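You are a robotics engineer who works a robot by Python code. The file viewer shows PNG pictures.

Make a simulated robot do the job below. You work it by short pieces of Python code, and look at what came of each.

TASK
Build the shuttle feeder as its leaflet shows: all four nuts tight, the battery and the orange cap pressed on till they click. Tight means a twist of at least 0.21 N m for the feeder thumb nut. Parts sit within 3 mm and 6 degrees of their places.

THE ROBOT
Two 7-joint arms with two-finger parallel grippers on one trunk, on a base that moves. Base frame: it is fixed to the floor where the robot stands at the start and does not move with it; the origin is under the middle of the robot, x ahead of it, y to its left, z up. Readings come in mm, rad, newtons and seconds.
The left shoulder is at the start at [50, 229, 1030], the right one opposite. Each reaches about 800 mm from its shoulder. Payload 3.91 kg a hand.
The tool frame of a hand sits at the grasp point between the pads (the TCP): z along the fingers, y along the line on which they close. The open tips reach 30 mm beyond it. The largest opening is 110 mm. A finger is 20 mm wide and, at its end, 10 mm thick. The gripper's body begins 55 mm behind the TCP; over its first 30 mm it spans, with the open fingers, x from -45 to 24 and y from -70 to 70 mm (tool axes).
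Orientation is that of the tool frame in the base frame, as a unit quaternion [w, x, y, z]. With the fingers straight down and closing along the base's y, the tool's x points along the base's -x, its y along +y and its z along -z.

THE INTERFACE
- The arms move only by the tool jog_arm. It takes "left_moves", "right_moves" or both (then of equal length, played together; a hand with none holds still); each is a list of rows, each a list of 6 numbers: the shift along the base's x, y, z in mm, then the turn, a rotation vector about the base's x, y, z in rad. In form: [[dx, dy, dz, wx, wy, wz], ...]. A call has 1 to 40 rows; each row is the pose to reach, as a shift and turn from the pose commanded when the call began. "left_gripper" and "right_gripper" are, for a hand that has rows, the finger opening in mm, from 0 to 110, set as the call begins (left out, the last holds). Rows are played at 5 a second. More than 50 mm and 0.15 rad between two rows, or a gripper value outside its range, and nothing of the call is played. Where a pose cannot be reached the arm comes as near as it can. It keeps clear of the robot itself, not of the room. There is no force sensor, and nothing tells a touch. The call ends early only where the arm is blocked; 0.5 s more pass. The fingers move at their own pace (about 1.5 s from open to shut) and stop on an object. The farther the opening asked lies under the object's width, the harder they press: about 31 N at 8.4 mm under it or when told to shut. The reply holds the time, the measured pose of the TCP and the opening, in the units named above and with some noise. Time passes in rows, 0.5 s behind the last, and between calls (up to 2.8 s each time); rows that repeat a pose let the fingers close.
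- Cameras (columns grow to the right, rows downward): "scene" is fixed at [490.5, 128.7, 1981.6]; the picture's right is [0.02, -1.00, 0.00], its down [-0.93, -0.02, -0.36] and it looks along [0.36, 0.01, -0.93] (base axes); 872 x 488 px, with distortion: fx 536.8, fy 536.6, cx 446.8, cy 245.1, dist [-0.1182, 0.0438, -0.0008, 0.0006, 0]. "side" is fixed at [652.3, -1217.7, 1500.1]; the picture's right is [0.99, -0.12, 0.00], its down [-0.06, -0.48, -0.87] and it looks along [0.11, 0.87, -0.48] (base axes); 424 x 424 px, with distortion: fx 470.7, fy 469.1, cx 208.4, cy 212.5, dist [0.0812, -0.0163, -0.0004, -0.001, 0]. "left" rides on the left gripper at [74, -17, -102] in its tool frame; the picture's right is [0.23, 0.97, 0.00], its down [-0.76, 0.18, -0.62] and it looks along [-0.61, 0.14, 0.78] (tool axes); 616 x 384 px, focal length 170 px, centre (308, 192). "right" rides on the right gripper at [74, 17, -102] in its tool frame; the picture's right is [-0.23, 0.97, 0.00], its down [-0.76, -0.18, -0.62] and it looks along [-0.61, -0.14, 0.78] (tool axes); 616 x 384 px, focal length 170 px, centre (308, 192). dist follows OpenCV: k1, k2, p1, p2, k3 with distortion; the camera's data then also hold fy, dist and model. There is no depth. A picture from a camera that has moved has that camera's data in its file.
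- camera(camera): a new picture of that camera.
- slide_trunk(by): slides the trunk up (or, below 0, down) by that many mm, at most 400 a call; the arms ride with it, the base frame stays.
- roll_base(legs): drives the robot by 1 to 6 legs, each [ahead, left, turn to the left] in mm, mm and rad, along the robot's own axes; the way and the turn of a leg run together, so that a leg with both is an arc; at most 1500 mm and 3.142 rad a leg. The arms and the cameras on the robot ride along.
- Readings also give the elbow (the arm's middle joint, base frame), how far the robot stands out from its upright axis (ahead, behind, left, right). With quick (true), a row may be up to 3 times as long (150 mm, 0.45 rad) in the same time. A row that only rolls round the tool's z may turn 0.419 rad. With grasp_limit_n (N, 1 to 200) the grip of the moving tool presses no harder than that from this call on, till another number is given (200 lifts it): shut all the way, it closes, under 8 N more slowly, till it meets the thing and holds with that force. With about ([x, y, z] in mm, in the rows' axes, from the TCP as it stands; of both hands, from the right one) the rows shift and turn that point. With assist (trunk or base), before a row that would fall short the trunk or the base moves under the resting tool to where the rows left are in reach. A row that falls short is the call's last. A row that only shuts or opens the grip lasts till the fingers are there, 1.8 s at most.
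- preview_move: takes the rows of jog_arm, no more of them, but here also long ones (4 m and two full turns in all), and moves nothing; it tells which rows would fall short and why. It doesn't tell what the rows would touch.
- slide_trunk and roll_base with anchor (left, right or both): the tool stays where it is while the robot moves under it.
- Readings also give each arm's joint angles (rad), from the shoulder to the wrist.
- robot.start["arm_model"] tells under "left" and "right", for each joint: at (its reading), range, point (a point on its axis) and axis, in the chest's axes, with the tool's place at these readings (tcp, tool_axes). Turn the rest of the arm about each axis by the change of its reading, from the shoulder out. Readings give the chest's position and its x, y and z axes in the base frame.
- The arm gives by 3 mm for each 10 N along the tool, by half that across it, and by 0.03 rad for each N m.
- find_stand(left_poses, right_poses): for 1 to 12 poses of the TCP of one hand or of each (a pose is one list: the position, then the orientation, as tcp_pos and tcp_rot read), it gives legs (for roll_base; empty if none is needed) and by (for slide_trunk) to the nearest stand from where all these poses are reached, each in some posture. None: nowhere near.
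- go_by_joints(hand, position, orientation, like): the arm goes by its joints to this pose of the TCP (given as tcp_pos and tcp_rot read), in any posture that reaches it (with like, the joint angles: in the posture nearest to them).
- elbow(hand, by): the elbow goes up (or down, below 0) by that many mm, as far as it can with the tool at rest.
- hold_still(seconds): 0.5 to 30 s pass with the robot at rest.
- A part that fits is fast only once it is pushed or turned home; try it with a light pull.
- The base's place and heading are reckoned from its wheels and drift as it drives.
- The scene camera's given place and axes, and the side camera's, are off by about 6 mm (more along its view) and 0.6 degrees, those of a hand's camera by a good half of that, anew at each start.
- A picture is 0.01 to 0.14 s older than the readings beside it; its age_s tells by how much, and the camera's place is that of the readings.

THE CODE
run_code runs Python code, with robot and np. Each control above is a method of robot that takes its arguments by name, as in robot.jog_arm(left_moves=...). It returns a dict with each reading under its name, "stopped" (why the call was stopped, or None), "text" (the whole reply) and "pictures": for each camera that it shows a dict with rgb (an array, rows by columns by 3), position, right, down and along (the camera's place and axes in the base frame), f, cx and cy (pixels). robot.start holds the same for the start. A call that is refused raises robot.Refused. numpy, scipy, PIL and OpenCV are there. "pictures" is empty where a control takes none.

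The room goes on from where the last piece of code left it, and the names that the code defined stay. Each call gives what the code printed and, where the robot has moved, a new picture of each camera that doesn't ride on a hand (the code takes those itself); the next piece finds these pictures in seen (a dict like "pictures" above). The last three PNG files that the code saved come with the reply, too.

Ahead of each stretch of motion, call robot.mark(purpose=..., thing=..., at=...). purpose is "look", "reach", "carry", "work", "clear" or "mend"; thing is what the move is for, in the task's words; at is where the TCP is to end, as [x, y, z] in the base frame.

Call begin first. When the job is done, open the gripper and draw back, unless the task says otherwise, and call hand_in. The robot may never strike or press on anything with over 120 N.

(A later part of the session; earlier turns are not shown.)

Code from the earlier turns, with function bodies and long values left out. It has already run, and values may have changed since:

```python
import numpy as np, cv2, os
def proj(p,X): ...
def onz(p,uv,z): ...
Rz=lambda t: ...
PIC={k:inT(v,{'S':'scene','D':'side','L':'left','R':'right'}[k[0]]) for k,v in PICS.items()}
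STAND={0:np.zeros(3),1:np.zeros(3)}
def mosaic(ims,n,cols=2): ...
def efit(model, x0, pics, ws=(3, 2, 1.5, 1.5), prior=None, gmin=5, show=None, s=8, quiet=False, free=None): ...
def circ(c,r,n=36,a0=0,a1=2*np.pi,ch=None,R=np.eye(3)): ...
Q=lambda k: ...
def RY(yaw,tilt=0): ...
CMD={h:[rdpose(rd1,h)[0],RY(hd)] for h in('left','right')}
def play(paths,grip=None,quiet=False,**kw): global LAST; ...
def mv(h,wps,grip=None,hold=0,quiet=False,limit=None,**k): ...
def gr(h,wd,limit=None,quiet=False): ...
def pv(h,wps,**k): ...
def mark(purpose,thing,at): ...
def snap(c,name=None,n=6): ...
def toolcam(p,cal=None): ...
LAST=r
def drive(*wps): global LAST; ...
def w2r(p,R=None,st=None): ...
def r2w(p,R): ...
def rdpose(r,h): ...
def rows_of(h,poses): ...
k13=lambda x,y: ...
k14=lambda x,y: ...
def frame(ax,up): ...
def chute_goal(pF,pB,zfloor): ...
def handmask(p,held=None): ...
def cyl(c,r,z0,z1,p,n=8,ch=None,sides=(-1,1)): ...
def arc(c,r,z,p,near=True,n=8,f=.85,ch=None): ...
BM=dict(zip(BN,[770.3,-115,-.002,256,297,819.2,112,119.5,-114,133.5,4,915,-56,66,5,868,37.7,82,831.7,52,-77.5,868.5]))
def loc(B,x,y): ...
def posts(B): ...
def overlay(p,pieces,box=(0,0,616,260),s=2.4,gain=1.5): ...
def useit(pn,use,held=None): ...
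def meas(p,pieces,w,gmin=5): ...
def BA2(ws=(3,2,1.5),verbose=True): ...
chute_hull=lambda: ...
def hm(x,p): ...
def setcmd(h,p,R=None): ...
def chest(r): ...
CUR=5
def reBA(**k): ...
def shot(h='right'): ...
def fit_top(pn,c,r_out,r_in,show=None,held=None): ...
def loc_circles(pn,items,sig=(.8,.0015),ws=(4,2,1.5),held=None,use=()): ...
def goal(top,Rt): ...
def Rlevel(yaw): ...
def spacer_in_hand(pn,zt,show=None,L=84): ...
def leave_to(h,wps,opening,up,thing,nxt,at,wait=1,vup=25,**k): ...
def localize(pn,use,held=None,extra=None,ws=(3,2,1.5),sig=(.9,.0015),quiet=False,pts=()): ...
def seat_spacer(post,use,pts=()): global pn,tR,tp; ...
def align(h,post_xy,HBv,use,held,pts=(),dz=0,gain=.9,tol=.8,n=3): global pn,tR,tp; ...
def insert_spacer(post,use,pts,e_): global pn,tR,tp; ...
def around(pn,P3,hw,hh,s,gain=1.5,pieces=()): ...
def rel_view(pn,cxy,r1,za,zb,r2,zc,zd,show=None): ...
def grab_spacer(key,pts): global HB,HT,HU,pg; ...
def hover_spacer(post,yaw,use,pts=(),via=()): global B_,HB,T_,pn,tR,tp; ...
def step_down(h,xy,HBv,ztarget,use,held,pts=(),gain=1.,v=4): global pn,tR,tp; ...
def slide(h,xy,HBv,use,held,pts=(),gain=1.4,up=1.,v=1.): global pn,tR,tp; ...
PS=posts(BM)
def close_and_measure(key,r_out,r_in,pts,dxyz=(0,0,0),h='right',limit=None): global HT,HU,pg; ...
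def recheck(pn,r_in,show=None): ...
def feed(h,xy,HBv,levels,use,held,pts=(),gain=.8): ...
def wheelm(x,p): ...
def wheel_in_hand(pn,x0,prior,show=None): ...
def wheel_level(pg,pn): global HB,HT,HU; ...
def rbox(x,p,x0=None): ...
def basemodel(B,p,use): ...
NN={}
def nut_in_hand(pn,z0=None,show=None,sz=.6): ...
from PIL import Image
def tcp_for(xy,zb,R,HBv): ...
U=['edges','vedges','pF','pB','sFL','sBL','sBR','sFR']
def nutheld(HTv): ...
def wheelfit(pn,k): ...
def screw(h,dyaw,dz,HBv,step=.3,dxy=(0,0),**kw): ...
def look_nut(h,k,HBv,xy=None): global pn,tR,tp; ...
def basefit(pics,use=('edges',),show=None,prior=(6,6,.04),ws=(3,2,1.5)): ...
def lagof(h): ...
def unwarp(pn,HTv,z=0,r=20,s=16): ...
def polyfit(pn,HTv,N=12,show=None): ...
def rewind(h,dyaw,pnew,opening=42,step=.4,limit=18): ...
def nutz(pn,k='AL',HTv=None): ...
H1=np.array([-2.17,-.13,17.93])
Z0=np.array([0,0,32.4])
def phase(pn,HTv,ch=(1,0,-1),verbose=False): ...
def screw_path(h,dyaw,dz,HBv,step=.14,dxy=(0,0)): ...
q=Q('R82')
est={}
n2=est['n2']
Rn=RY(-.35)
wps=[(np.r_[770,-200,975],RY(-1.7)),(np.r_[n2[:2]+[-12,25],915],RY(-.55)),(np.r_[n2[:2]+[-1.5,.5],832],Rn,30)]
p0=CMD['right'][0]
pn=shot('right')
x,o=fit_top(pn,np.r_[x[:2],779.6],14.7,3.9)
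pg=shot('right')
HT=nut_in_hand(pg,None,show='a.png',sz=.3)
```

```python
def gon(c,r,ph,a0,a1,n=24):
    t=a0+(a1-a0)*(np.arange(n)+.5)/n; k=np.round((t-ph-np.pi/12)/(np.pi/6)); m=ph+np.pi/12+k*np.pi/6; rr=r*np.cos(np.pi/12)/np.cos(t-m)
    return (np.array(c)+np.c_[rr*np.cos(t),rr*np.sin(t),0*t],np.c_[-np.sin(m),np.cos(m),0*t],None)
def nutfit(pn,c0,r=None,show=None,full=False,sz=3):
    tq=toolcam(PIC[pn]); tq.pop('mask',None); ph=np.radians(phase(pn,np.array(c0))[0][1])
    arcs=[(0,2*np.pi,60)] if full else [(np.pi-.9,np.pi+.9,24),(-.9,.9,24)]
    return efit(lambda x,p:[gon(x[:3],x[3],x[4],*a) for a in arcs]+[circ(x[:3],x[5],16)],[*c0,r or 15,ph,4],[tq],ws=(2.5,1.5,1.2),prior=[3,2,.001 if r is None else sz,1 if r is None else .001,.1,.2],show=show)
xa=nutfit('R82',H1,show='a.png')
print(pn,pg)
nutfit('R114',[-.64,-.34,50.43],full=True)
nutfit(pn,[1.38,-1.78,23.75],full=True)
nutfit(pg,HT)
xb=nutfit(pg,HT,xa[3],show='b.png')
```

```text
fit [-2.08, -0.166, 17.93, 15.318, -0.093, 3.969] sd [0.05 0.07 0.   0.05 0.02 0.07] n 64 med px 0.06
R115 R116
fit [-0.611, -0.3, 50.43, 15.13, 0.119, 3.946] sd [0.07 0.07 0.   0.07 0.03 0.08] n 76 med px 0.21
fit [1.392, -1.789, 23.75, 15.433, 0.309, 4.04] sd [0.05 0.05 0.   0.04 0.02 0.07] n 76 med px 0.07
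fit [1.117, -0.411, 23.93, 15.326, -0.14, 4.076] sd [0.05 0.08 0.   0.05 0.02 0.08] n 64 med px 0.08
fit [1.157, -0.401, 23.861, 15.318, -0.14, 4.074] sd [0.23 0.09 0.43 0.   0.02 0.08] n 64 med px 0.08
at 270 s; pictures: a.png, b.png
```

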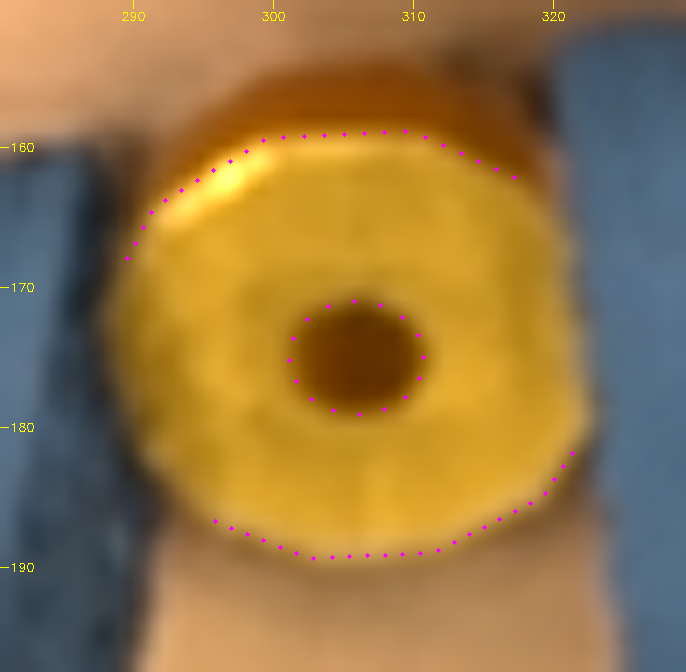

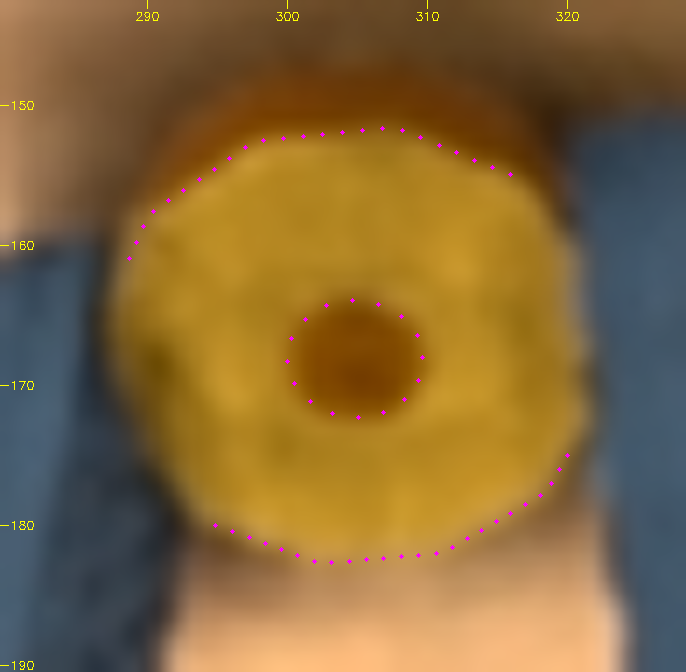

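```python
HT=np.array([1.15,-.35,23.9]); HB=HT+[0,0,10.5]
def nutheld(HTv): 
    t=np.linspace(0,2*np.pi,12); return [HTv+[15.5*np.cos(a),15.5*np.sin(a),z] for a in t for z in (0,10.5)]
held=nutheld(HT)
R1=RY(1.5); p0=CMD['right'][0]; off=np.array([-1.2,1.6])
mark('carry','thumb nut',tcp_for(PS['AR'],878,R1,HB))
wps=[(p0+[0,0,25],None,18),(p0+[-12,25,135],RY(0.0)),(np.r_[775,-290,970],RY(.95)),(tcp_for(PS['AR']+off,927,R1,HB),R1),(tcp_for(PS['AR']+off,899,R1,HB),R1,18)]
pv('right',wps)
mv('right',wps,rnd=25,w=.14)
pn=shot('right'); print(recheck(pn,4.0))
tp,tR=localize(pn,U,held,ws=(4,2.5,1.5)); print(tp,tp+tR@HB,PS['AR']); wheelfit(pn,'AR')
Image.fromarray(overlay(Q(pn),basemodel(BM,Q(pn),U))).save('b.png')
```

```text
every row is in reach
R pos [ 715.72 -176.84  930.9 ] d [ 1.7  -0.04 -2.5 ] yaw 1.497 rerr [-2.8  0.5 -2.7] w 27.5 J [1.689, 0.356, -1.724, 2.128, -1.536, 1.419, -2.812] elb [ 773. -468. 1164.]
t 274.3 chest [ 404.11 -176.57 1133.6 ] stopped None
in-hand change [-0.29 -0.23] 3.315016568133192
[ 0.86 -0.58 23.9 ]
loc R117 own-mu [ 0.15 -2.27 -1.05 -0.12 -0.34 -0.3 ] sd [0.33 0.21 0.45] n 93 med 0.2
[ 715.74 -179.89  929.71] [ 716.03 -181.12  895.31] [ 715.48 -179.58]
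fit [715.218, -181.066, 853.863] sd [0.08 0.1  0.44] n 30 med px 0.06
at 274 s; pictures: scene, side, b.png
```

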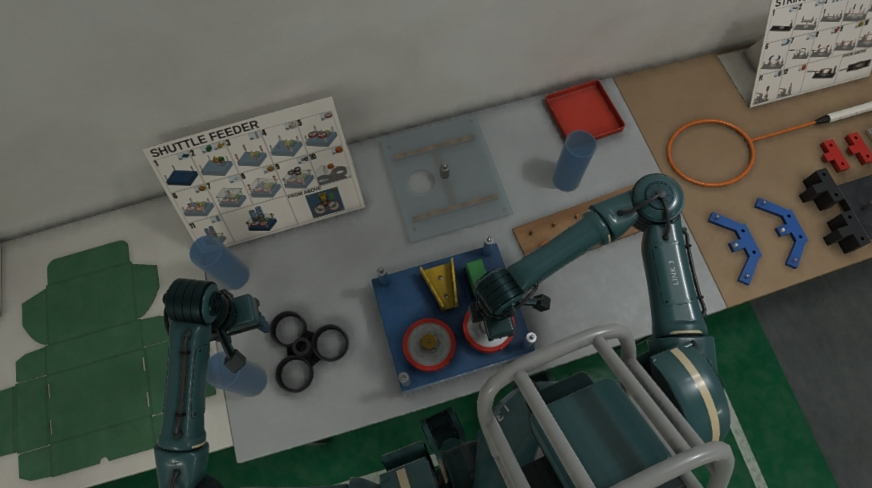

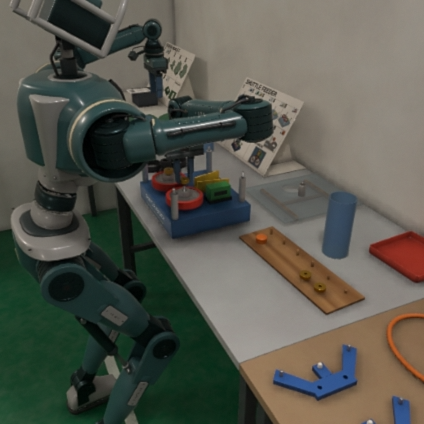

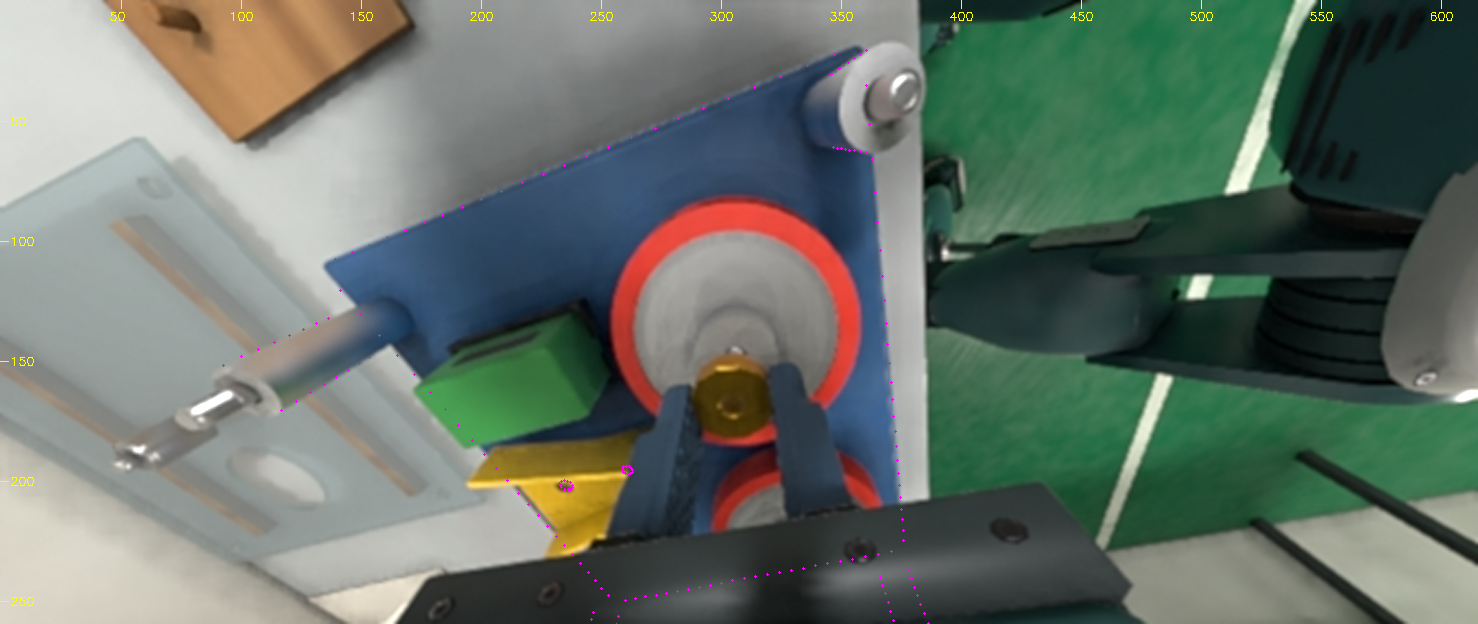

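```python
xy=np.array([715.4,-180.2])
bot=step_down('right',xy,HB,886.5,U,held,gain=.6,v=4); wheelfit(pn,'AR')
ok,bot=feed('right',xy,HB,[880.5,876],U,held,gain=.6)
wheelfit(pn,'AR'); nutz(pn,'AR',HT); print(phase(pn,HT))
Image.fromarray(around(pn,np.r_[PS['AR'],880],60,50,8)).save('a.png')
```

```text
R pos [ 713.78 -176.    922.5 ] d [ 0.14  0.25 -2.09] yaw 1.497 rerr [-2.8  0.5 -2.7] w 27.5 J [1.674, 0.347, -1.738, 2.126, -1.559, 1.408, -2.801] elb [ 769. -466. 1161.]
t 275.4 chest [ 404.11 -176.57 1133.6 ] stopped None
loc R118 own-mu [ 0.63 -1.88 -0.2   0.34 -0.6  -1.01] sd [0.33 0.2  0.35] n 93 med 0.17
bottom [ 715.14 -179.68  887.9 ] [-0.26  0.52] tcp-cmd [ 1.21 -2.22 -2.29]
fit [715.34, -181.049, 854.283] sd [0.08 0.09 0.39] n 30 med px 0.06
R pos [ 715.39 -174.63  915.6 ] d [ 1.59  1.93 -1.59] yaw 1.497 rerr [-2.8  0.5 -2.7] w 27.5 J [1.662, 0.344, -1.751, 2.117, -1.574, 1.401, -2.805] elb [ 771. -464. 1155.]
t 276.6 chest [ 404.08 -176.67 1133.6 ] stopped None
loc R119 own-mu [ 0.52 -2.   -0.12  0.72 -0.25 -1.02] sd [0.33 0.21 0.34] n 85 med 0.23
bottom [ 716.33 -179.03  881.4 ] [0.93 1.17] tcp-cmd [ 2.26 -1.24 -1.39]
R pos [ 715.24 -176.06  912.1 ] d [2.   1.21 0.31] yaw 1.494 rerr [ 3.4 -5.  -5.5] w 27.5 J [1.655, 0.347, -1.758, 2.124, -1.592, 1.395, -2.8] elb [ 773. -467. 1153.]
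t 277.5 chest [ 404.04 -176.45 1133.7 ] stopped None
loc R120 own-mu [ 0.22 -2.14  0.11  0.08  0.29 -0.99] sd [0.36 0.28 0.34] n 73 med 0.25
bottom [ 715.68 -179.17  877.54] [0.28 1.03] tcp-cmd [ 2.01 -0.84  0.15]
fit [715.322, -180.659, 854.483] sd [0.08 0.08 0.32] n 31 med px 0.08
R120 yaw 1.50 wheel [ 715.33 -180.63  854.34] nut above rim 35.73 lat [-0.12  0.04]
[(0.15, -7.1, 0.07), (0.21, -5.0, 0.18)]
at 278 s; pictures: scene, side, a.png
```

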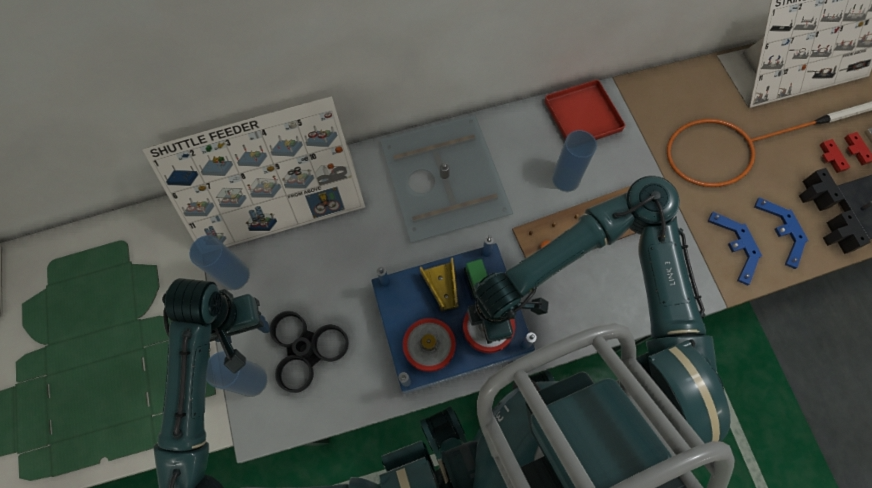

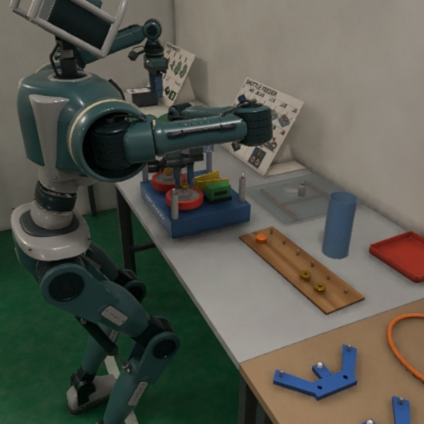

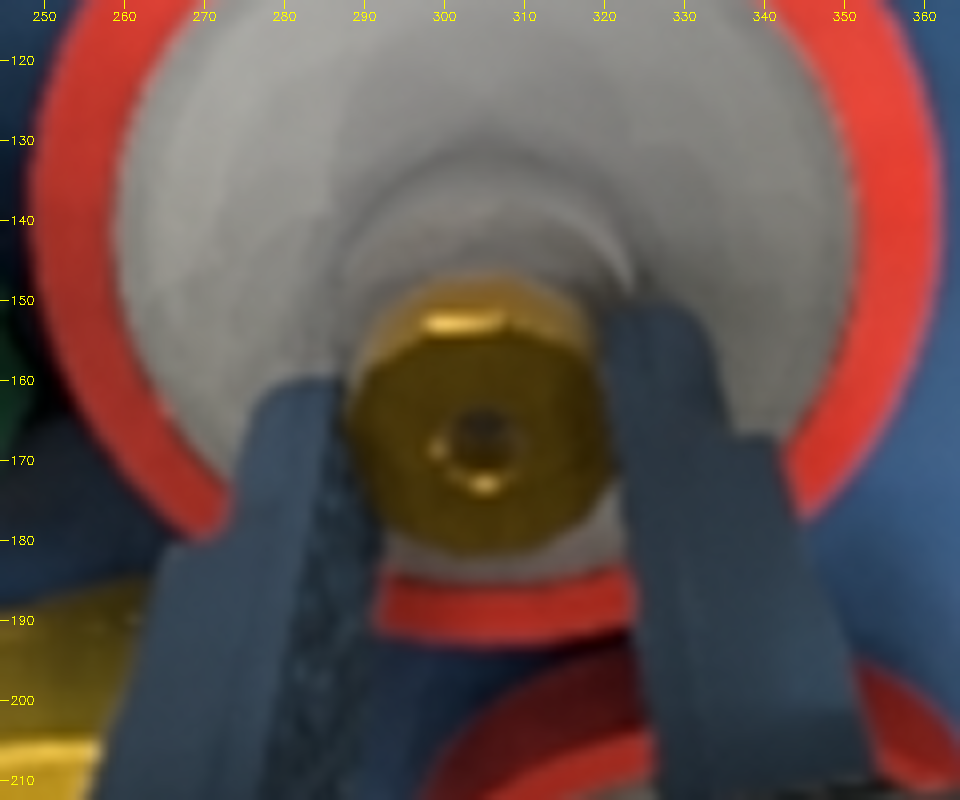

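```python
def screw_path(h,dyaw,dz,HBv,step=.14,dxy=(0,0)):
    p0,R0_=CMD[h]; c=p0+R0_@HBv; n=max(1,int(np.ceil(abs(dyaw)/step-1.4))); st=np.r_[.6,np.ones(n),.6,.2]; fs=np.cumsum(st)/st.sum(); o=[]
    for f in fs:
        R=Rz(dyaw*f)@R0_; o.append((c+np.r_[np.array(dxy)*min(1,3*f),dz*f]-R@HBv,R))
    return o
def J7(h='right'): return LAST[h+'_joint angles'][6]
cxy=np.array([714.0,-178.1]); cb=CMD['right'][0]+CMD['right'][1]@HB; print(cb)
mark('work','thumb nut',np.r_[cxy,907])
screw('right',-5.7,-1.8,HB,step=.4,dxy=cxy-cb[:2])
look_nut('right','AR',HB); SL=[pn]; print(phase(pn,HT)); nutz(pn,'AR',HT)
rewind('right',5.72,np.r_[cxy,911.3],step=.41); gr('right',0,22)
HT=np.array([0,0,22.]); HB=HT+[0,0,10.5]; held=nutheld(HT)
look_nut('right','AR',HB); SL.append(pn); print(phase(pn,HT)); nutz(pn,'AR',HT)
screw('right',-5.7,-1.2,Z0,step=.4)
look_nut('right','AR',HB); SL.append(pn); print(phase(pn,HT)); nutz(pn,'AR',HT)
snap('scene','sB'); basefit([Q('sB')],('edges','sFL','sBL','sBR','sFR'))
mosaic([unwarp(k,HT,s=14) for k in SL],'a.png',3)
```

```text
[ 713.51 -178.44  877.39]
R pos [ 713.48 -177.27  911.6 ] d [ 0.35 -0.    1.61] yaw 2.091 rerr [3.5 7.5 7.4] w 27.5 J [1.621, 0.354, -1.723, 2.122, -1.595, 1.429, 2.885] elb [ 772. -472. 1141.]
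t 281.1 chest [ 403.69 -175.28 1130.8 ] stopped None
loc R121 own-mu [-0.01 -1.31 -0.38  0.32 -2.44  2.26] sd [0.53 0.18 0.32] n 92 med 0.22
bottom [ 714.7  -179.48  875.94] [-0.79  0.09] cmd bottom [ 714.   -178.1   875.59] rd bottom [ 714.1  -177.98  877.19] yaw lag 7.402095198475187 vis 9.476766537316214
[(0.17, -6.9, 0.1), (0.14, -5.2, 0.12)]
R121 yaw 2.09 wheel [ 714.96 -180.9   853.82] nut above rim 34.77 lat [0.2  0.06]
R pos [ 714.2  -176.67  909.1 ] d [ 0.2   1.43 -2.2 ] yaw 1.523 rerr [-1.8  6.1  2.9] w 42.3 J [1.655, 0.349, -1.766, 2.121, -1.585, 1.388, -2.829] elb [ 774. -468. 1155.]
t 285.1 chest [ 403.99 -177.27 1134.6 ] stopped None
R pos [ 714.45 -176.85  909.  ] d [ 0.45  1.25 -2.3 ] yaw 1.520 rerr [-1.8  6.1  0.1] w 28.5 J [1.655, 0.349, -1.766, 2.121, -1.587, 1.388, -2.829] elb [ 774. -467. 1153.]
t 286.1 chest [ 403.99 -177.27 1134.6 ] stopped None
loc R122 own-mu [ 0.93 -2.49 -0.56 -1.74 -0.19  0.16] sd [0.38 0.43 0.36] n 69 med 0.18
bottom [ 715.31 -179.98  876.51] [-0.18 -0.4 ] cmd bottom [ 714.  -178.1  878.8] rd bottom [ 714.26 -176.91  876.5 ] yaw lag 0.08733975598182571 vis -0.8994147063994595
[(0.14, -10.2, 0.09), (0.07, -10.4, 0.05)]
R122 yaw 1.52 wheel [ 715.37 -180.77  853.97] nut above rim 34.99 lat [-0.02  0.01]
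R pos [ 715.22 -178.05  908.4 ] d [ 1.22  0.05 -1.7 ] yaw 2.101 rerr [-8.7  1.9 -1.8] w 27.0 J [1.614, 0.356, -1.737, 2.122, -1.613, 1.428, 2.871] elb [ 774. -474. 1144.]
t 289.7 chest [ 404.44 -175.21 1133.9 ] stopped None
loc R123 own-mu [ 0.92 -1.78  0.16 -1.69 -0.18  5.43] sd [0.45 0.4  0.33] n 61 med 0.2
bottom [ 716.68 -181.27  875.77] [ 1.2 -1.7] cmd bottom [ 714.  -178.1  877.6] rd bottom [ 715.16 -178.33  875.9 ] yaw lag -1.8296238104994533 vis 4.099590321160422
[(0.08, 6.0, 0.17), (0.02, 10.4, 0.05)]
R123 yaw 2.11 wheel [ 715.67 -179.87  854.2 ] nut above rim 33.56 lat [0.13 0.04]
fit [770.899, -113.27, -0.004] sd [0.15 0.11 0.  ] n 128 med px 0.16
at 290 s; pictures: scene, side, a.png
```

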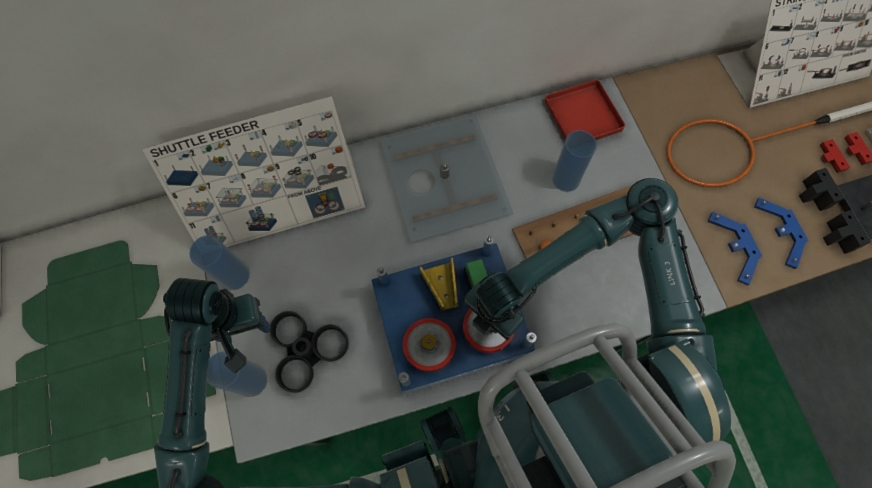

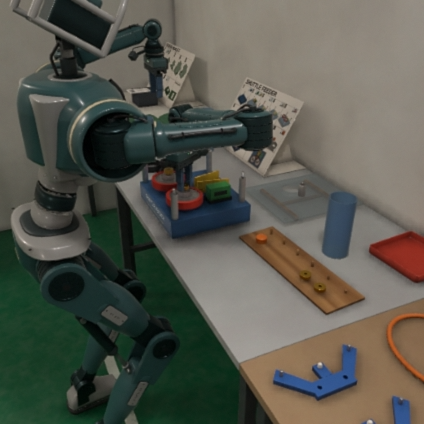

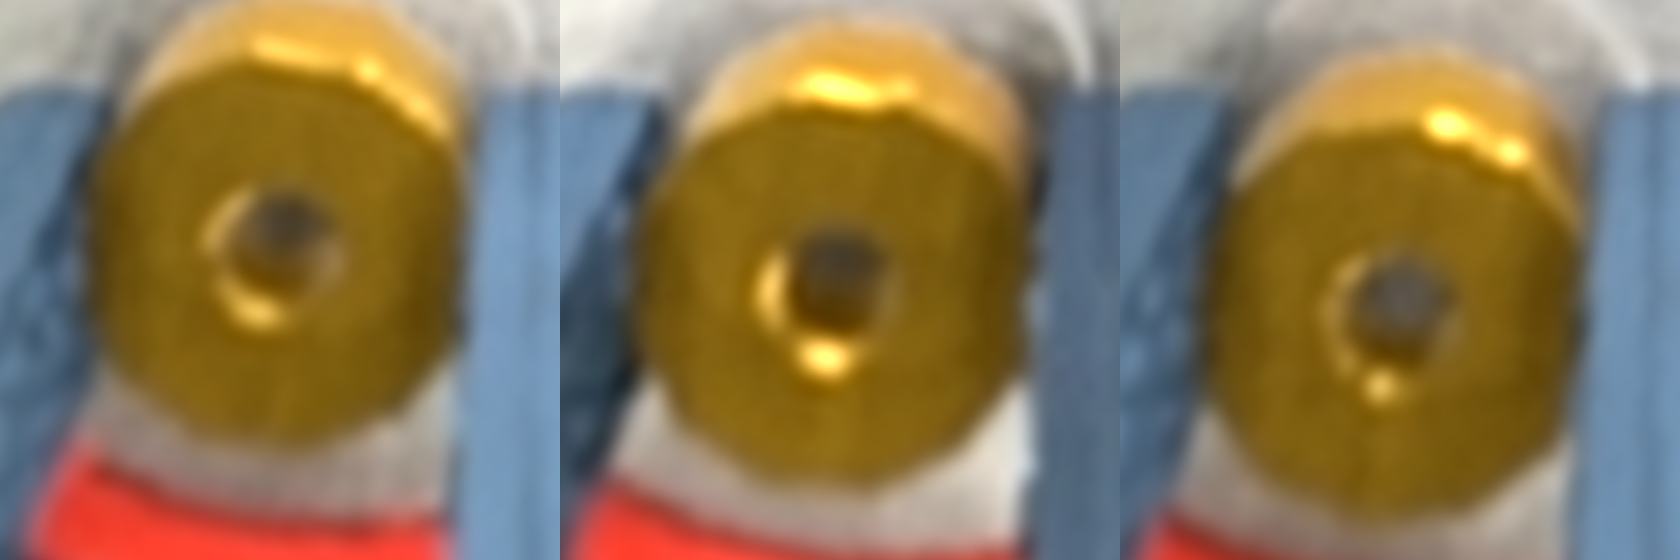

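```python
def stroke(k,cxy,zc,back=5.7,fwd=5.7,limit=22,dz=-1.1,step=.4,wheel=True):
    rewind('right',back,np.r_[cxy,zc],step=.41); gr('right',0,limit)
    look_nut('right',k,HB); SL.append(pn); print(phase(pn,HT))
    screw('right',-fwd,dz,Z0,step=step)
    look_nut('right',k,HB); SL.append(pn); print(phase(pn,HT))
    if wheel: nutz(pn,k,HT)
SL=[]
stroke('AR',cxy,910.3); stroke('AR',cxy,909.4)
snap('scene','sB'); basefit([Q('sB')],('edges','sFL','sBL','sBR','sFR'))
mosaic([unwarp(k,HT,s=11) for k in SL],'a.png',4)
```

```text
R pos [ 715.35 -177.99  907.7 ] d [ 1.35  0.11 -2.6 ] yaw 1.520 rerr [3.3 2.3 0.1] w 42.1 J [1.644, 0.353, -1.761, 2.121, -1.597, 1.393, -2.831] elb [ 772. -470. 1152.]
t 293.6 chest [ 404.31 -174.64 1133.5 ] stopped None
R pos [ 714.94 -177.96  907.7 ] d [ 0.94  0.14 -2.6 ] yaw 1.520 rerr [3.3 2.3 0.1] w 28.7 J [1.644, 0.351, -1.761, 2.122, -1.597, 1.393, -2.831] elb [ 772. -470. 1152.]
t 295.0 chest [ 404.28 -174.74 1133.5 ] stopped None
loc R124 own-mu [ 0.54 -1.75 -0.61 -0.05 -0.37  0.16] sd [0.3  0.17 0.31] n 86 med 0.2
bottom [ 715.2  -179.73  875.94] [-0.28 -0.16] cmd bottom [ 714.  -178.1  877.8] rd bottom [ 714.86 -177.85  875.2 ] yaw lag 0.08733993064401281 vis 1.9455201366499253
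[(0.17, 6.0, 0.06), (0.19, 2.0, 0.1)]
R pos [ 716.02 -178.52  907.9 ] d [ 2.02 -0.42 -1.3 ] yaw 2.099 rerr [-8.4 -0.9 -4.4] w 27.3 J [1.609, 0.356, -1.733, 2.121, -1.616, 1.433, 2.875] elb [ 774. -467. 1140.]
t 298.6 chest [ 404.32 -175.27 1133.8 ] stopped None
loc R125 own-mu [-0.04 -2.5  -0.92 -0.6  -0.69  4.71] sd [0.38 0.19 0.29] n 78 med 0.17
bottom [ 716.1  -181.78  875.34] [ 0.61 -2.21] cmd bottom [ 714.  -178.1  876.7] rd bottom [ 716.05 -178.79  875.4 ] yaw lag -4.410459766692214 vis 0.9026123186416141
[(0.15, -8.1, 0.09), (0.05, -12.6, 0.06)]
R125 yaw 2.10 wheel [ 715.31 -180.77  854.89] nut above rim 32.01 lat [-0.01 -0.  ]
R pos [ 715.44 -177.7   907.7 ] d [ 1.44  0.4  -1.7 ] yaw 1.520 rerr [-1.8  6.1  0.1] w 42.0 J [1.649, 0.351, -1.765, 2.121, -1.59, 1.389, -2.831] elb [ 773. -469. 1151.]
t 302.5 chest [ 404.14 -176.16 1132.7 ] stopped None
R pos [ 715.51 -177.83  907.7 ] d [ 1.51  0.27 -1.7 ] yaw 1.520 rerr [-1.8  6.1  0.1] w 28.8 J [1.649, 0.351, -1.765, 2.121, -1.59, 1.389, -2.833] elb [ 771. -469. 1153.]
t 303.5 chest [ 404.14 -176.16 1132.7 ] stopped None
loc R126 own-mu [-0.15 -2.08 -0.39  0.72 -0.54 -0.79] sd [0.32 0.19 0.32] n 86 med 0.24
bottom [ 715.32 -180.17  875.26] [-0.17 -0.59] cmd bottom [ 714.  -178.1  876.9] rd bottom [ 715.31 -177.88  875.2 ] yaw lag 0.08733975598360437 vis 1.6260212759370576
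[(0.09, -9.8, 0.05), (0.1, -10.7, 0.09)]
R pos [ 714.83 -180.55  906.6 ] d [ 0.83 -2.45 -1.7 ] yaw 2.101 rerr [-4.1 -1.9 -1.8] w 27.2 J [1.6, 0.358, -1.733, 2.124, -1.628, 1.431, 2.875] elb [ 771. -469. 1142.]
t 307.1 chest [ 403.32 -176.74 1136.  ] stopped None
loc R127 own-mu [ 0.42 -1.29 -0.95  1.49 -1.74  4.12] sd [0.51 0.21 0.34] n 84 med 0.22
bottom [ 715.6  -181.74  874.05] [ 0.11 -2.16] cmd bottom [ 714.  -178.1  875.8] rd bottom [ 714.89 -180.68  874.1 ] yaw lag -1.8296329562550477 vis 2.8349861707486945
[(0.13, 7.1, 0.13), (0.04, 10.5, 0.08)]
R127 yaw 2.11 wheel [ 714.93 -180.89  854.63] nut above rim 30.85 lat [0.1  0.03]
fit [770.874, -113.256, -0.004] sd [0.16 0.11 0.  ] n 126 med px 0.15
at 307 s; pictures: scene, side, a.png
```

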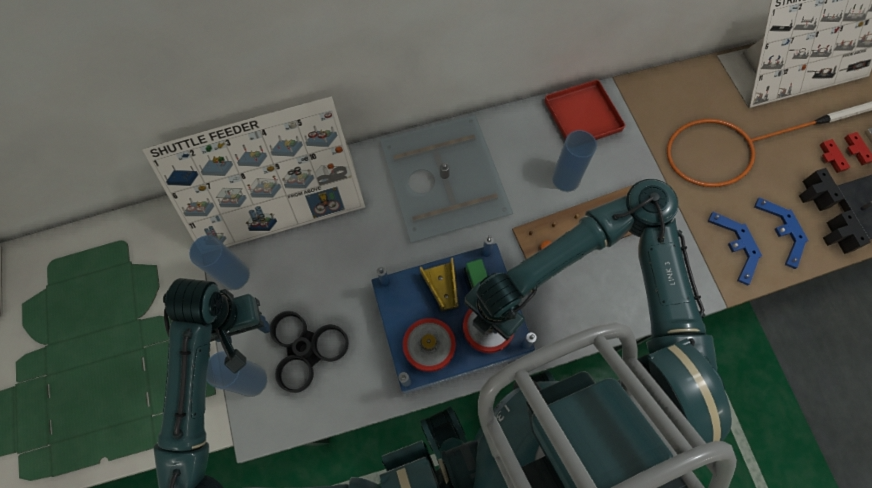

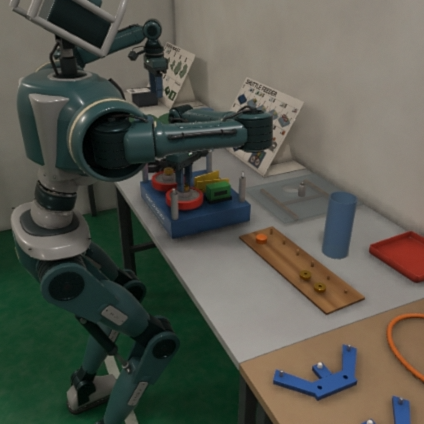

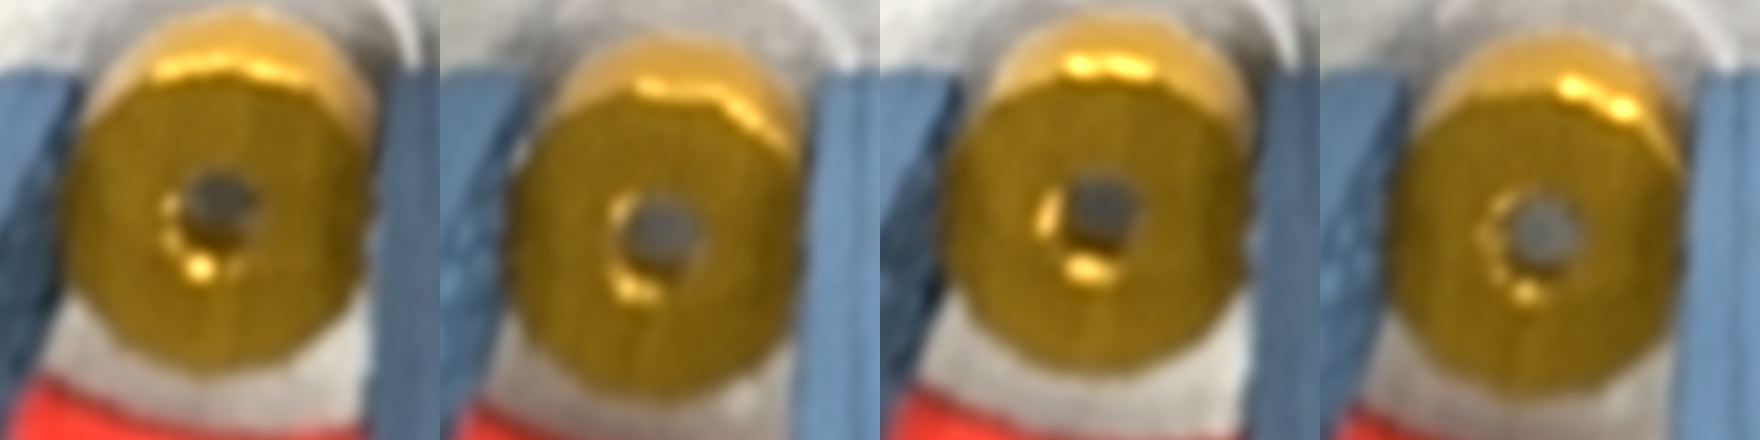

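```python
SL=[]
stroke('AR',cxy,908.6,back=5.72,fwd=5.5,limit=200,dz=-.9,step=.36)
def twist(k,a=.22,wheel=False):
    p0,R0_=CMD['right']
    play({'right':[(p0,Rz(-a/2)@R0_),(p0,Rz(-a)@R0_)]})
    look_nut('right',k,HB); SL.append(pn); print(phase(pn,HT))
twist('AR',.22)
snap('scene','sB'); basefit([Q('sB')],('edges','sFL','sBL','sBR','sFR'))
mosaic([unwarp(k,HT,s=14) for k in SL],'a.png',3)
```

```text
R pos [ 716.62 -178.29  907.4 ] d [ 2.62 -0.19 -1.2 ] yaw 1.540 rerr [3.3 2.3 0.1] w 42.1 J [1.667, 0.353, -1.777, 2.124, -1.585, 1.374, -2.852] elb [ 770. -471. 1153.]
t 311.0 chest [ 404.59 -177.04 1131.1 ] stopped None
R pos [ 715.01 -179.03  907.  ] d [ 1.01 -0.93 -1.6 ] yaw 1.540 rerr [3.3 2.3 0.1] w 28.8 J [1.665, 0.353, -1.777, 2.124, -1.585, 1.374, -2.852] elb [ 770. -471. 1153.]
t 311.8 chest [ 404.27 -177.04 1131.1 ] stopped None
loc R128 own-mu [ 0.16 -1.66 -0.34  0.36  0.15 -0.26] sd [0.29 0.17 0.3 ] n 87 med 0.19
bottom [ 715.32 -180.47  874.24] [-0.17 -0.9 ] cmd bottom [ 714.  -178.1  876.1] rd bottom [ 714.93 -178.93  874.5 ] yaw lag 0.08667330485397734 vis 0.34341177853947363
[(0.14, 4.8, 0.08), (0.1, 5.4, 0.09)]
R pos [ 715.67 -178.62  904.9 ] d [ 1.67 -0.52 -2.8 ] yaw 2.322 rerr [-2.3  3.8 -1.6] w 27.1 J [1.588, 0.36, -1.723, 2.121, -1.628, 1.438, 2.651] elb [ 772. -472. 1136.]
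t 315.7 chest [ 404.17 -176.06 1134.2 ] stopped None
loc R129 own-mu [ 0.25 -1.66 -0.21 -0.78 -0.85 -2.06] sd [0.39 0.2  0.25] n 89 med 0.2
bottom [ 715.62 -180.68  873.37] [ 0.13 -1.11] cmd bottom [ 714.  -178.1  875.2] rd bottom [ 715.54 -178.69  872.4 ] yaw lag -1.5798713633895811 vis -2.728765823676011
[(0.15, 11.3, 0.07), (0.06, 8.1, 0.11)]
R129 yaw 2.32 wheel [ 715.4  -180.79  854.41] nut above rim 30.53 lat [0.15 0.09]
R pos [ 715.8  -178.55  905.  ] d [ 1.8  -0.45 -2.7 ] yaw 2.123 rerr [-2.2  6.9 19.7] w 28.3 J [1.6, 0.358, -1.731, 2.119, -1.618, 1.429, 2.847] elb [ 773. -473. 1140.]
t 316.4 chest [ 403.95 -176.1  1133.9 ] stopped None
loc R130 own-mu [-0.09 -1.89 -0.42  0.54 -3.85 10.24] sd [0.53 0.18 0.33] n 86 med 0.22
bottom [ 715.06 -180.76  873.08] [-0.42 -1.18] cmd bottom [ 714.  -178.1  875.2] rd bottom [ 715.57 -178.62  872.5 ] yaw lag 19.699973586884244 vis 30.75494190785222
[(0.14, -0.4, 0.09), (0.08, -1.2, 0.04)]
fit [770.866, -113.22, -0.004] sd [0.16 0.11 0.  ] n 127 med px 0.17
at 316 s; pictures: scene, side, a.png
```

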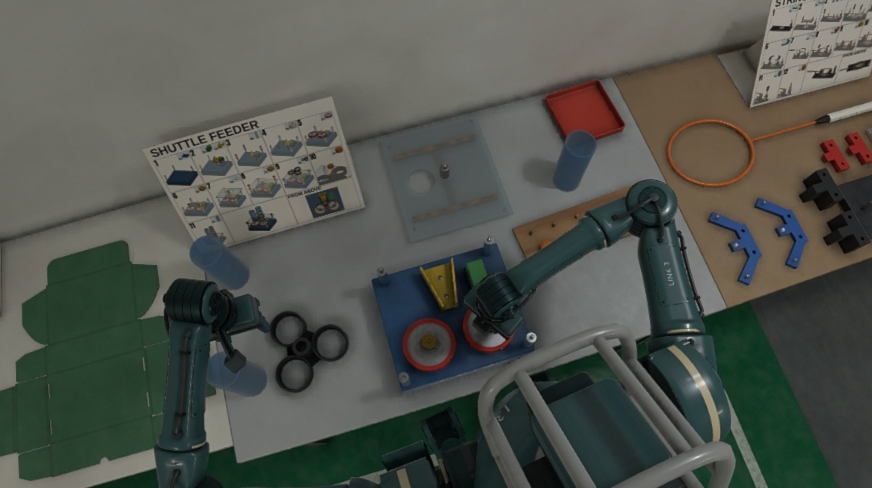

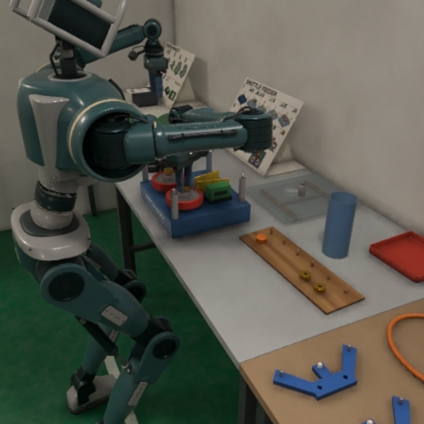

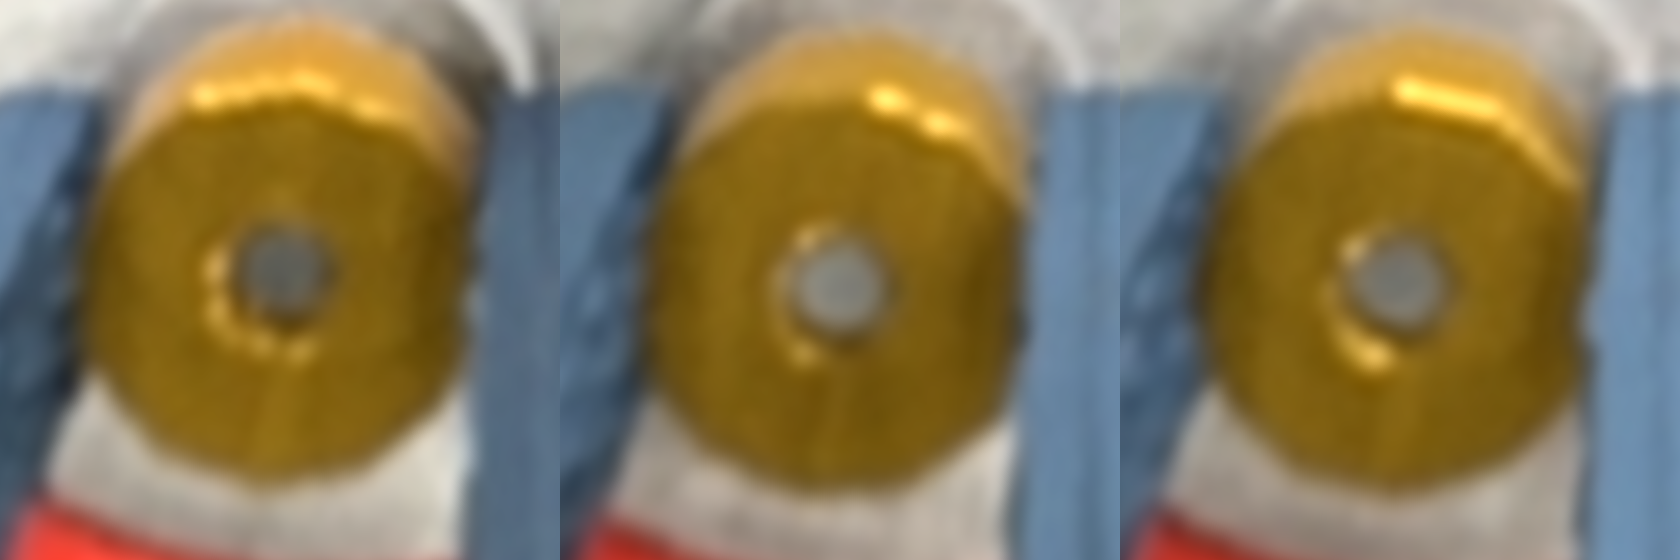

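```python
snap('scene','sC',30); snap('side','dC',20)
q=Q('sC'); q.pop('mask',None)
def ortho(pn,u0,u1,v0,v1,z,s=3,enh=True):
    q=Q(pn); uu=np.arange(u1,u0,-1/s); vv=np.arange(v1,v0,-1/s); V,Uu=np.meshgrid(vv,uu)
    uv=proj(q,np.c_[Uu.ravel(),V.ravel(),np.full(V.size,z)]).reshape(*V.shape,2).astype(np.float32)
    a=cv2.remap(PIC[pn]['f32'].astype(np.float32),uv[...,0],uv[...,1],cv2.INTER_CUBIC)
    if enh: lo,hi=np.percentile(a,[1,99.5]); a=(a-lo)*255/(hi-lo)
    a=np.clip(a,0,255).astype(np.uint8).copy(); st=50 if (u1-u0)>150 else 10
    for u in range(int(u0//st+1)*st,int(u1),st): y=int((u1-u)*s); cv2.line(a,(0,y),(10,y),(255,255,0),1); cv2.putText(a,str(u),(12,y+4),0,.45,(255,255,0),1)
    for v in range(int(v0//st+1)*st,int(v1),st): x=int((v1-v)*s); cv2.line(a,(x,0),(x,10),(255,255,0),1); cv2.putText(a,str(v),(x-15,24),0,.45,(255,255,0),1)
    return a
Image.fromarray(ortho('sC',950,1300,-380,-40,774)).save('a.png')
Image.fromarray(around('dC',np.r_[1128,-208,790],50,35,12,1.5)).save('b.png')
am=robot.start['arm_model']['right']; print(am)
```

```text
{'at': [1.81636, 0.68347, -1.19625, 1.85389, -1.20934, 2.00992, -1.85302], 'range': [[-1.15192, 2.96706], [-0.40143, 2.56563], [-2.56563, 2.56563], [0.03491, 2.51327], [-2.86234, 2.86234], [-2.00713, 2.00713], [-3.00197, 3.00197]], 'point': [[50.0, -164.6, 0.0], [50.0, -229.0, 0.0], [119.9, -287.7, 17.5], [292.8, -410.3, 68.4], [334.1, -335.0, 115.6], [385.5, -157.7, 202.4], [385.5, -157.7, 147.4]], 'axis': [[0.0, -1.0, 0.0], [0.243, 0.0, -0.97], [0.7521, -0.6315, 0.1884], [-0.4503, -0.2836, 0.8466], [0.252, 0.8693, 0.4253], [-0.9605, 0.2784, 0.0], [0.0, 0.0001, -1.0]], 'slides': [False, False, False, False, False, False, False], 'tcp': [385.5, -157.6, 12.4], 'tool_axes': [[-1.0, -0.0001, 0.0], [-0.0001, 1.0, 0.0001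], [0.0, 0.0001, -1.0]]}
at 316 s; pictures: a.png, b.png
```

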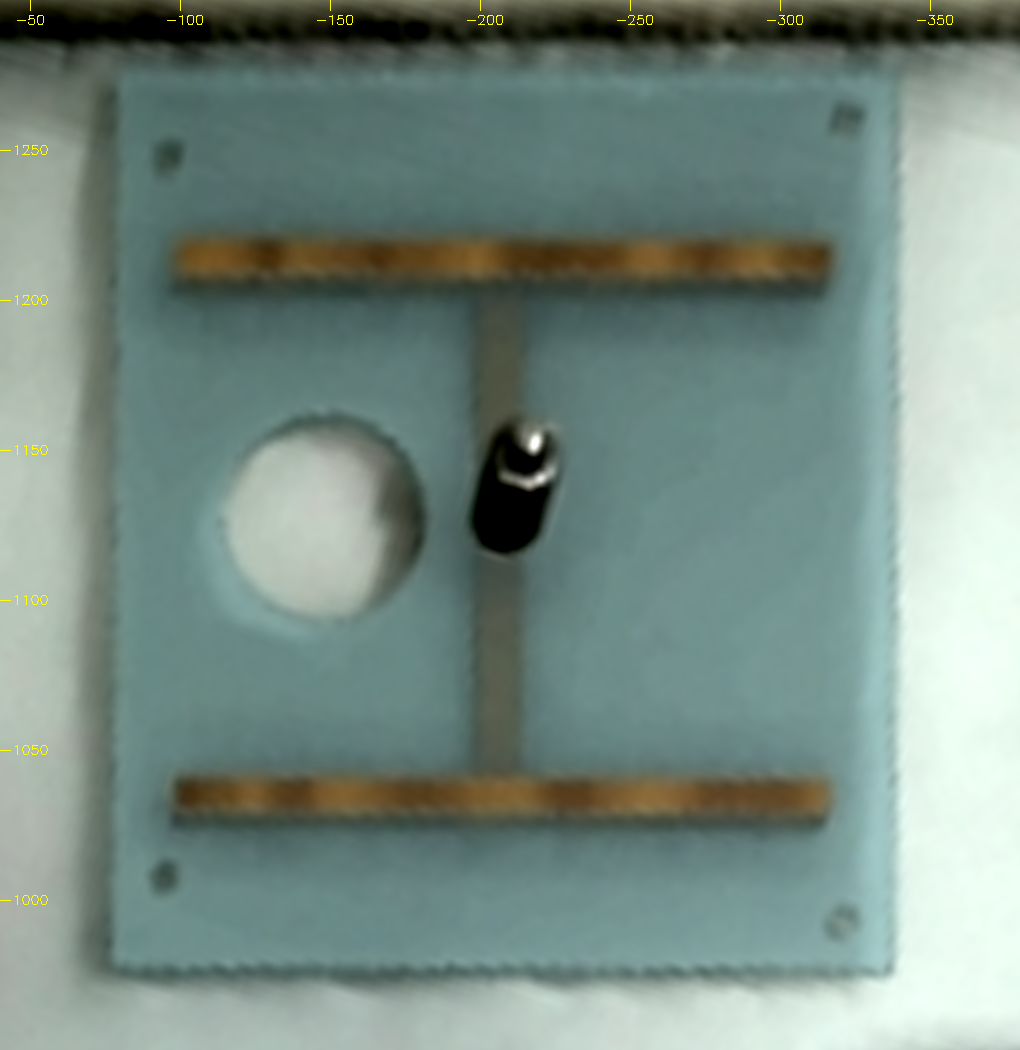

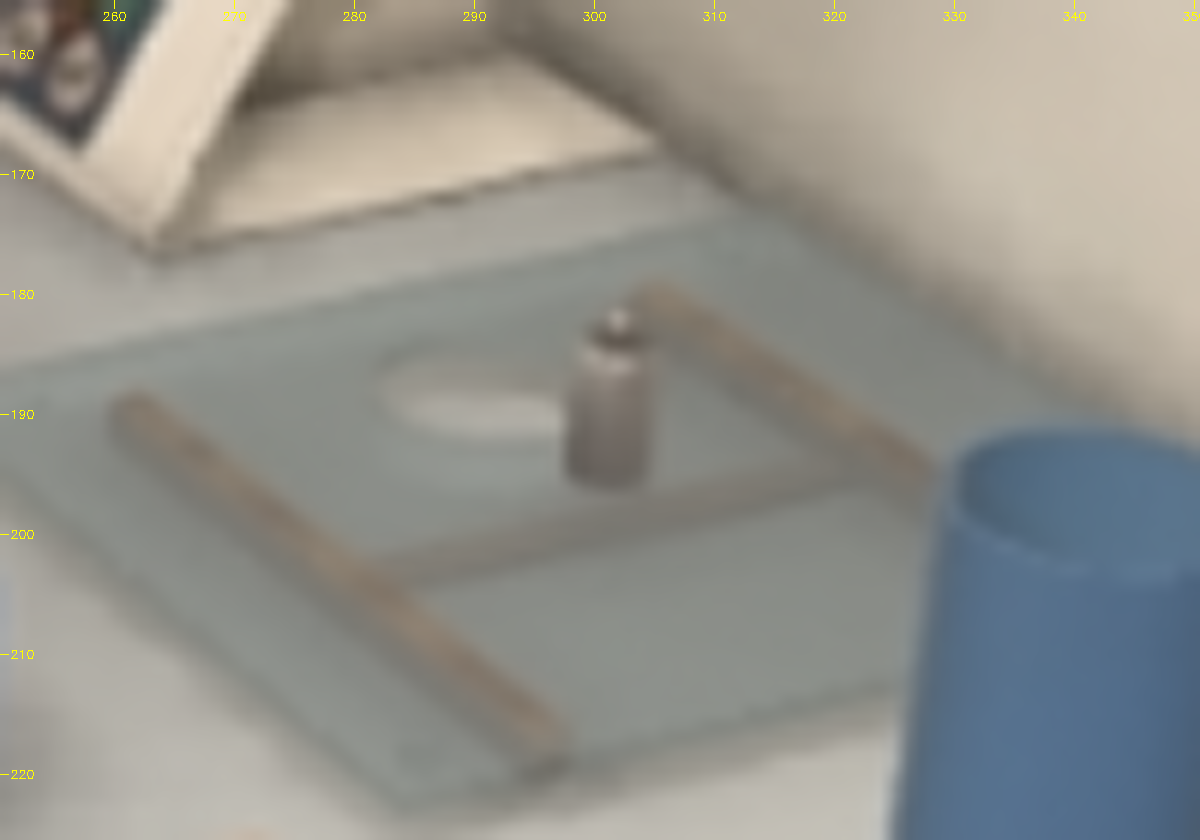

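```python
DK0=np.array([1127.3,-208.3])
leave_to('right',[(np.r_[840,-300,1000],RY(-3.35))],50,55,'thumb nut','deck',np.r_[DK0,807],rnd=40)
drive((402,-125,.42))
STAND[6]=STAND[CUR].copy(); CUR=6
print(LAST['text'])
Rd=RY(-2.29,-.15)
pv('right',[(np.r_[DK0+[-25,5],925],Rd),(np.r_[DK0,870],Rd),(np.r_[DK0,807],Rd),(np.r_[DK0+[-10,0],900],Rd),(np.r_[DK0+[-70,15],985],Rd),(np.r_[771,-114,975],Rz(-1.565)@Rd),(np.r_[771,-114,938],Rz(-1.565)@Rd)])
print(STAND)
```

```text
R pos [ 840.52 -301.36  996.6 ] d [ 0.52 -1.36 -3.4 ] yaw 2.931 rerr [-0.9  4.4 -2.1] w 50.2 J [1.698, 0.733, -1.559, 1.895, -1.447, 1.637, 1.443] elb [ 724. -577. 1165.]
t 319.4 chest [ 404.32 -175.9  1133.9 ] stopped None
legs [[8.87120862650784, 49.27269891415977, 0.35292037996333425]]
L pos [ 613.69  418.52 1069.9 ] d [ 2.75 -1.78 -0.3 ] yaw 0.347 rerr [-2.  -2.  -4.6] w 59.9 J [1.827, 1.283, -1.482, 1.719, 1.698, -1.89, 0.389] elb [ 327.  407. 1162.]
R pos [854.89 -93.61 997.3 ] d [ 0.52 -1.36 -3.4 ] yaw -2.998 rerr [-2.   0.2 -2.1] w 50.2 J [1.698, 0.733, -1.559, 1.899, -1.447, 1.635, 1.447] elb [ 841. -392. 1165.]
t 321.2 chest [ 400.82 -127.81 1134.6 ] stopped None
heading 0.4210242803700913
time: 321.2
left_tcp_pos: [453.5, 585.3, 1069.9]
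left_tcp_rot: [0.001, -0.325, 0.946, -0.001]
left_width: 59.9
left_joint angles: [1.827, 1.283, -1.482, 1.719, 1.698, -1.89, 0.389]
left_elbow: [185.7, 487.9, 1161.9]
right_tcp_pos: [841.3, 172.9, 997.3]
right_tcp_rot: [0.001, 0.974, 0.227, 0.0]
right_width: 50.2
right_joint angles: [1.698, 0.733, -1.559, 1.899, -1.447, 1.635, 1.447]
right_elbow: [920.4, -114.9, 1165.1]
trunk travel left (down, up): [-354.0, 149.0]
robot x, y, heading: [423.4, 0.6, 0.735]
stands out: [519.0, 295.0, 580.0, 480.0]
chest position: [420.7, 1.4, 1134.6]
chest axes: [[0.7415, 0.671, -0.0001], [-0.671, 0.7415, -0.0002], [-0.0001, 0.0002, 1.0]]
every row is in reach
{0: array([ 0.57,  1.64, -0.  ]), 1: array([0., 0., 0.]), 2: array([0.43, 0.41, 0.  ]), 3: array([-0.16,  0.78,  0.  ]), 4: array([-0.42,  0.96,  0.01]), 5: array([ 0.97,  1.2 , -0.  ]), 6: array([ 0.97,  1.2 , -0.  ])}
at 321 s; pictures: scene, side
```

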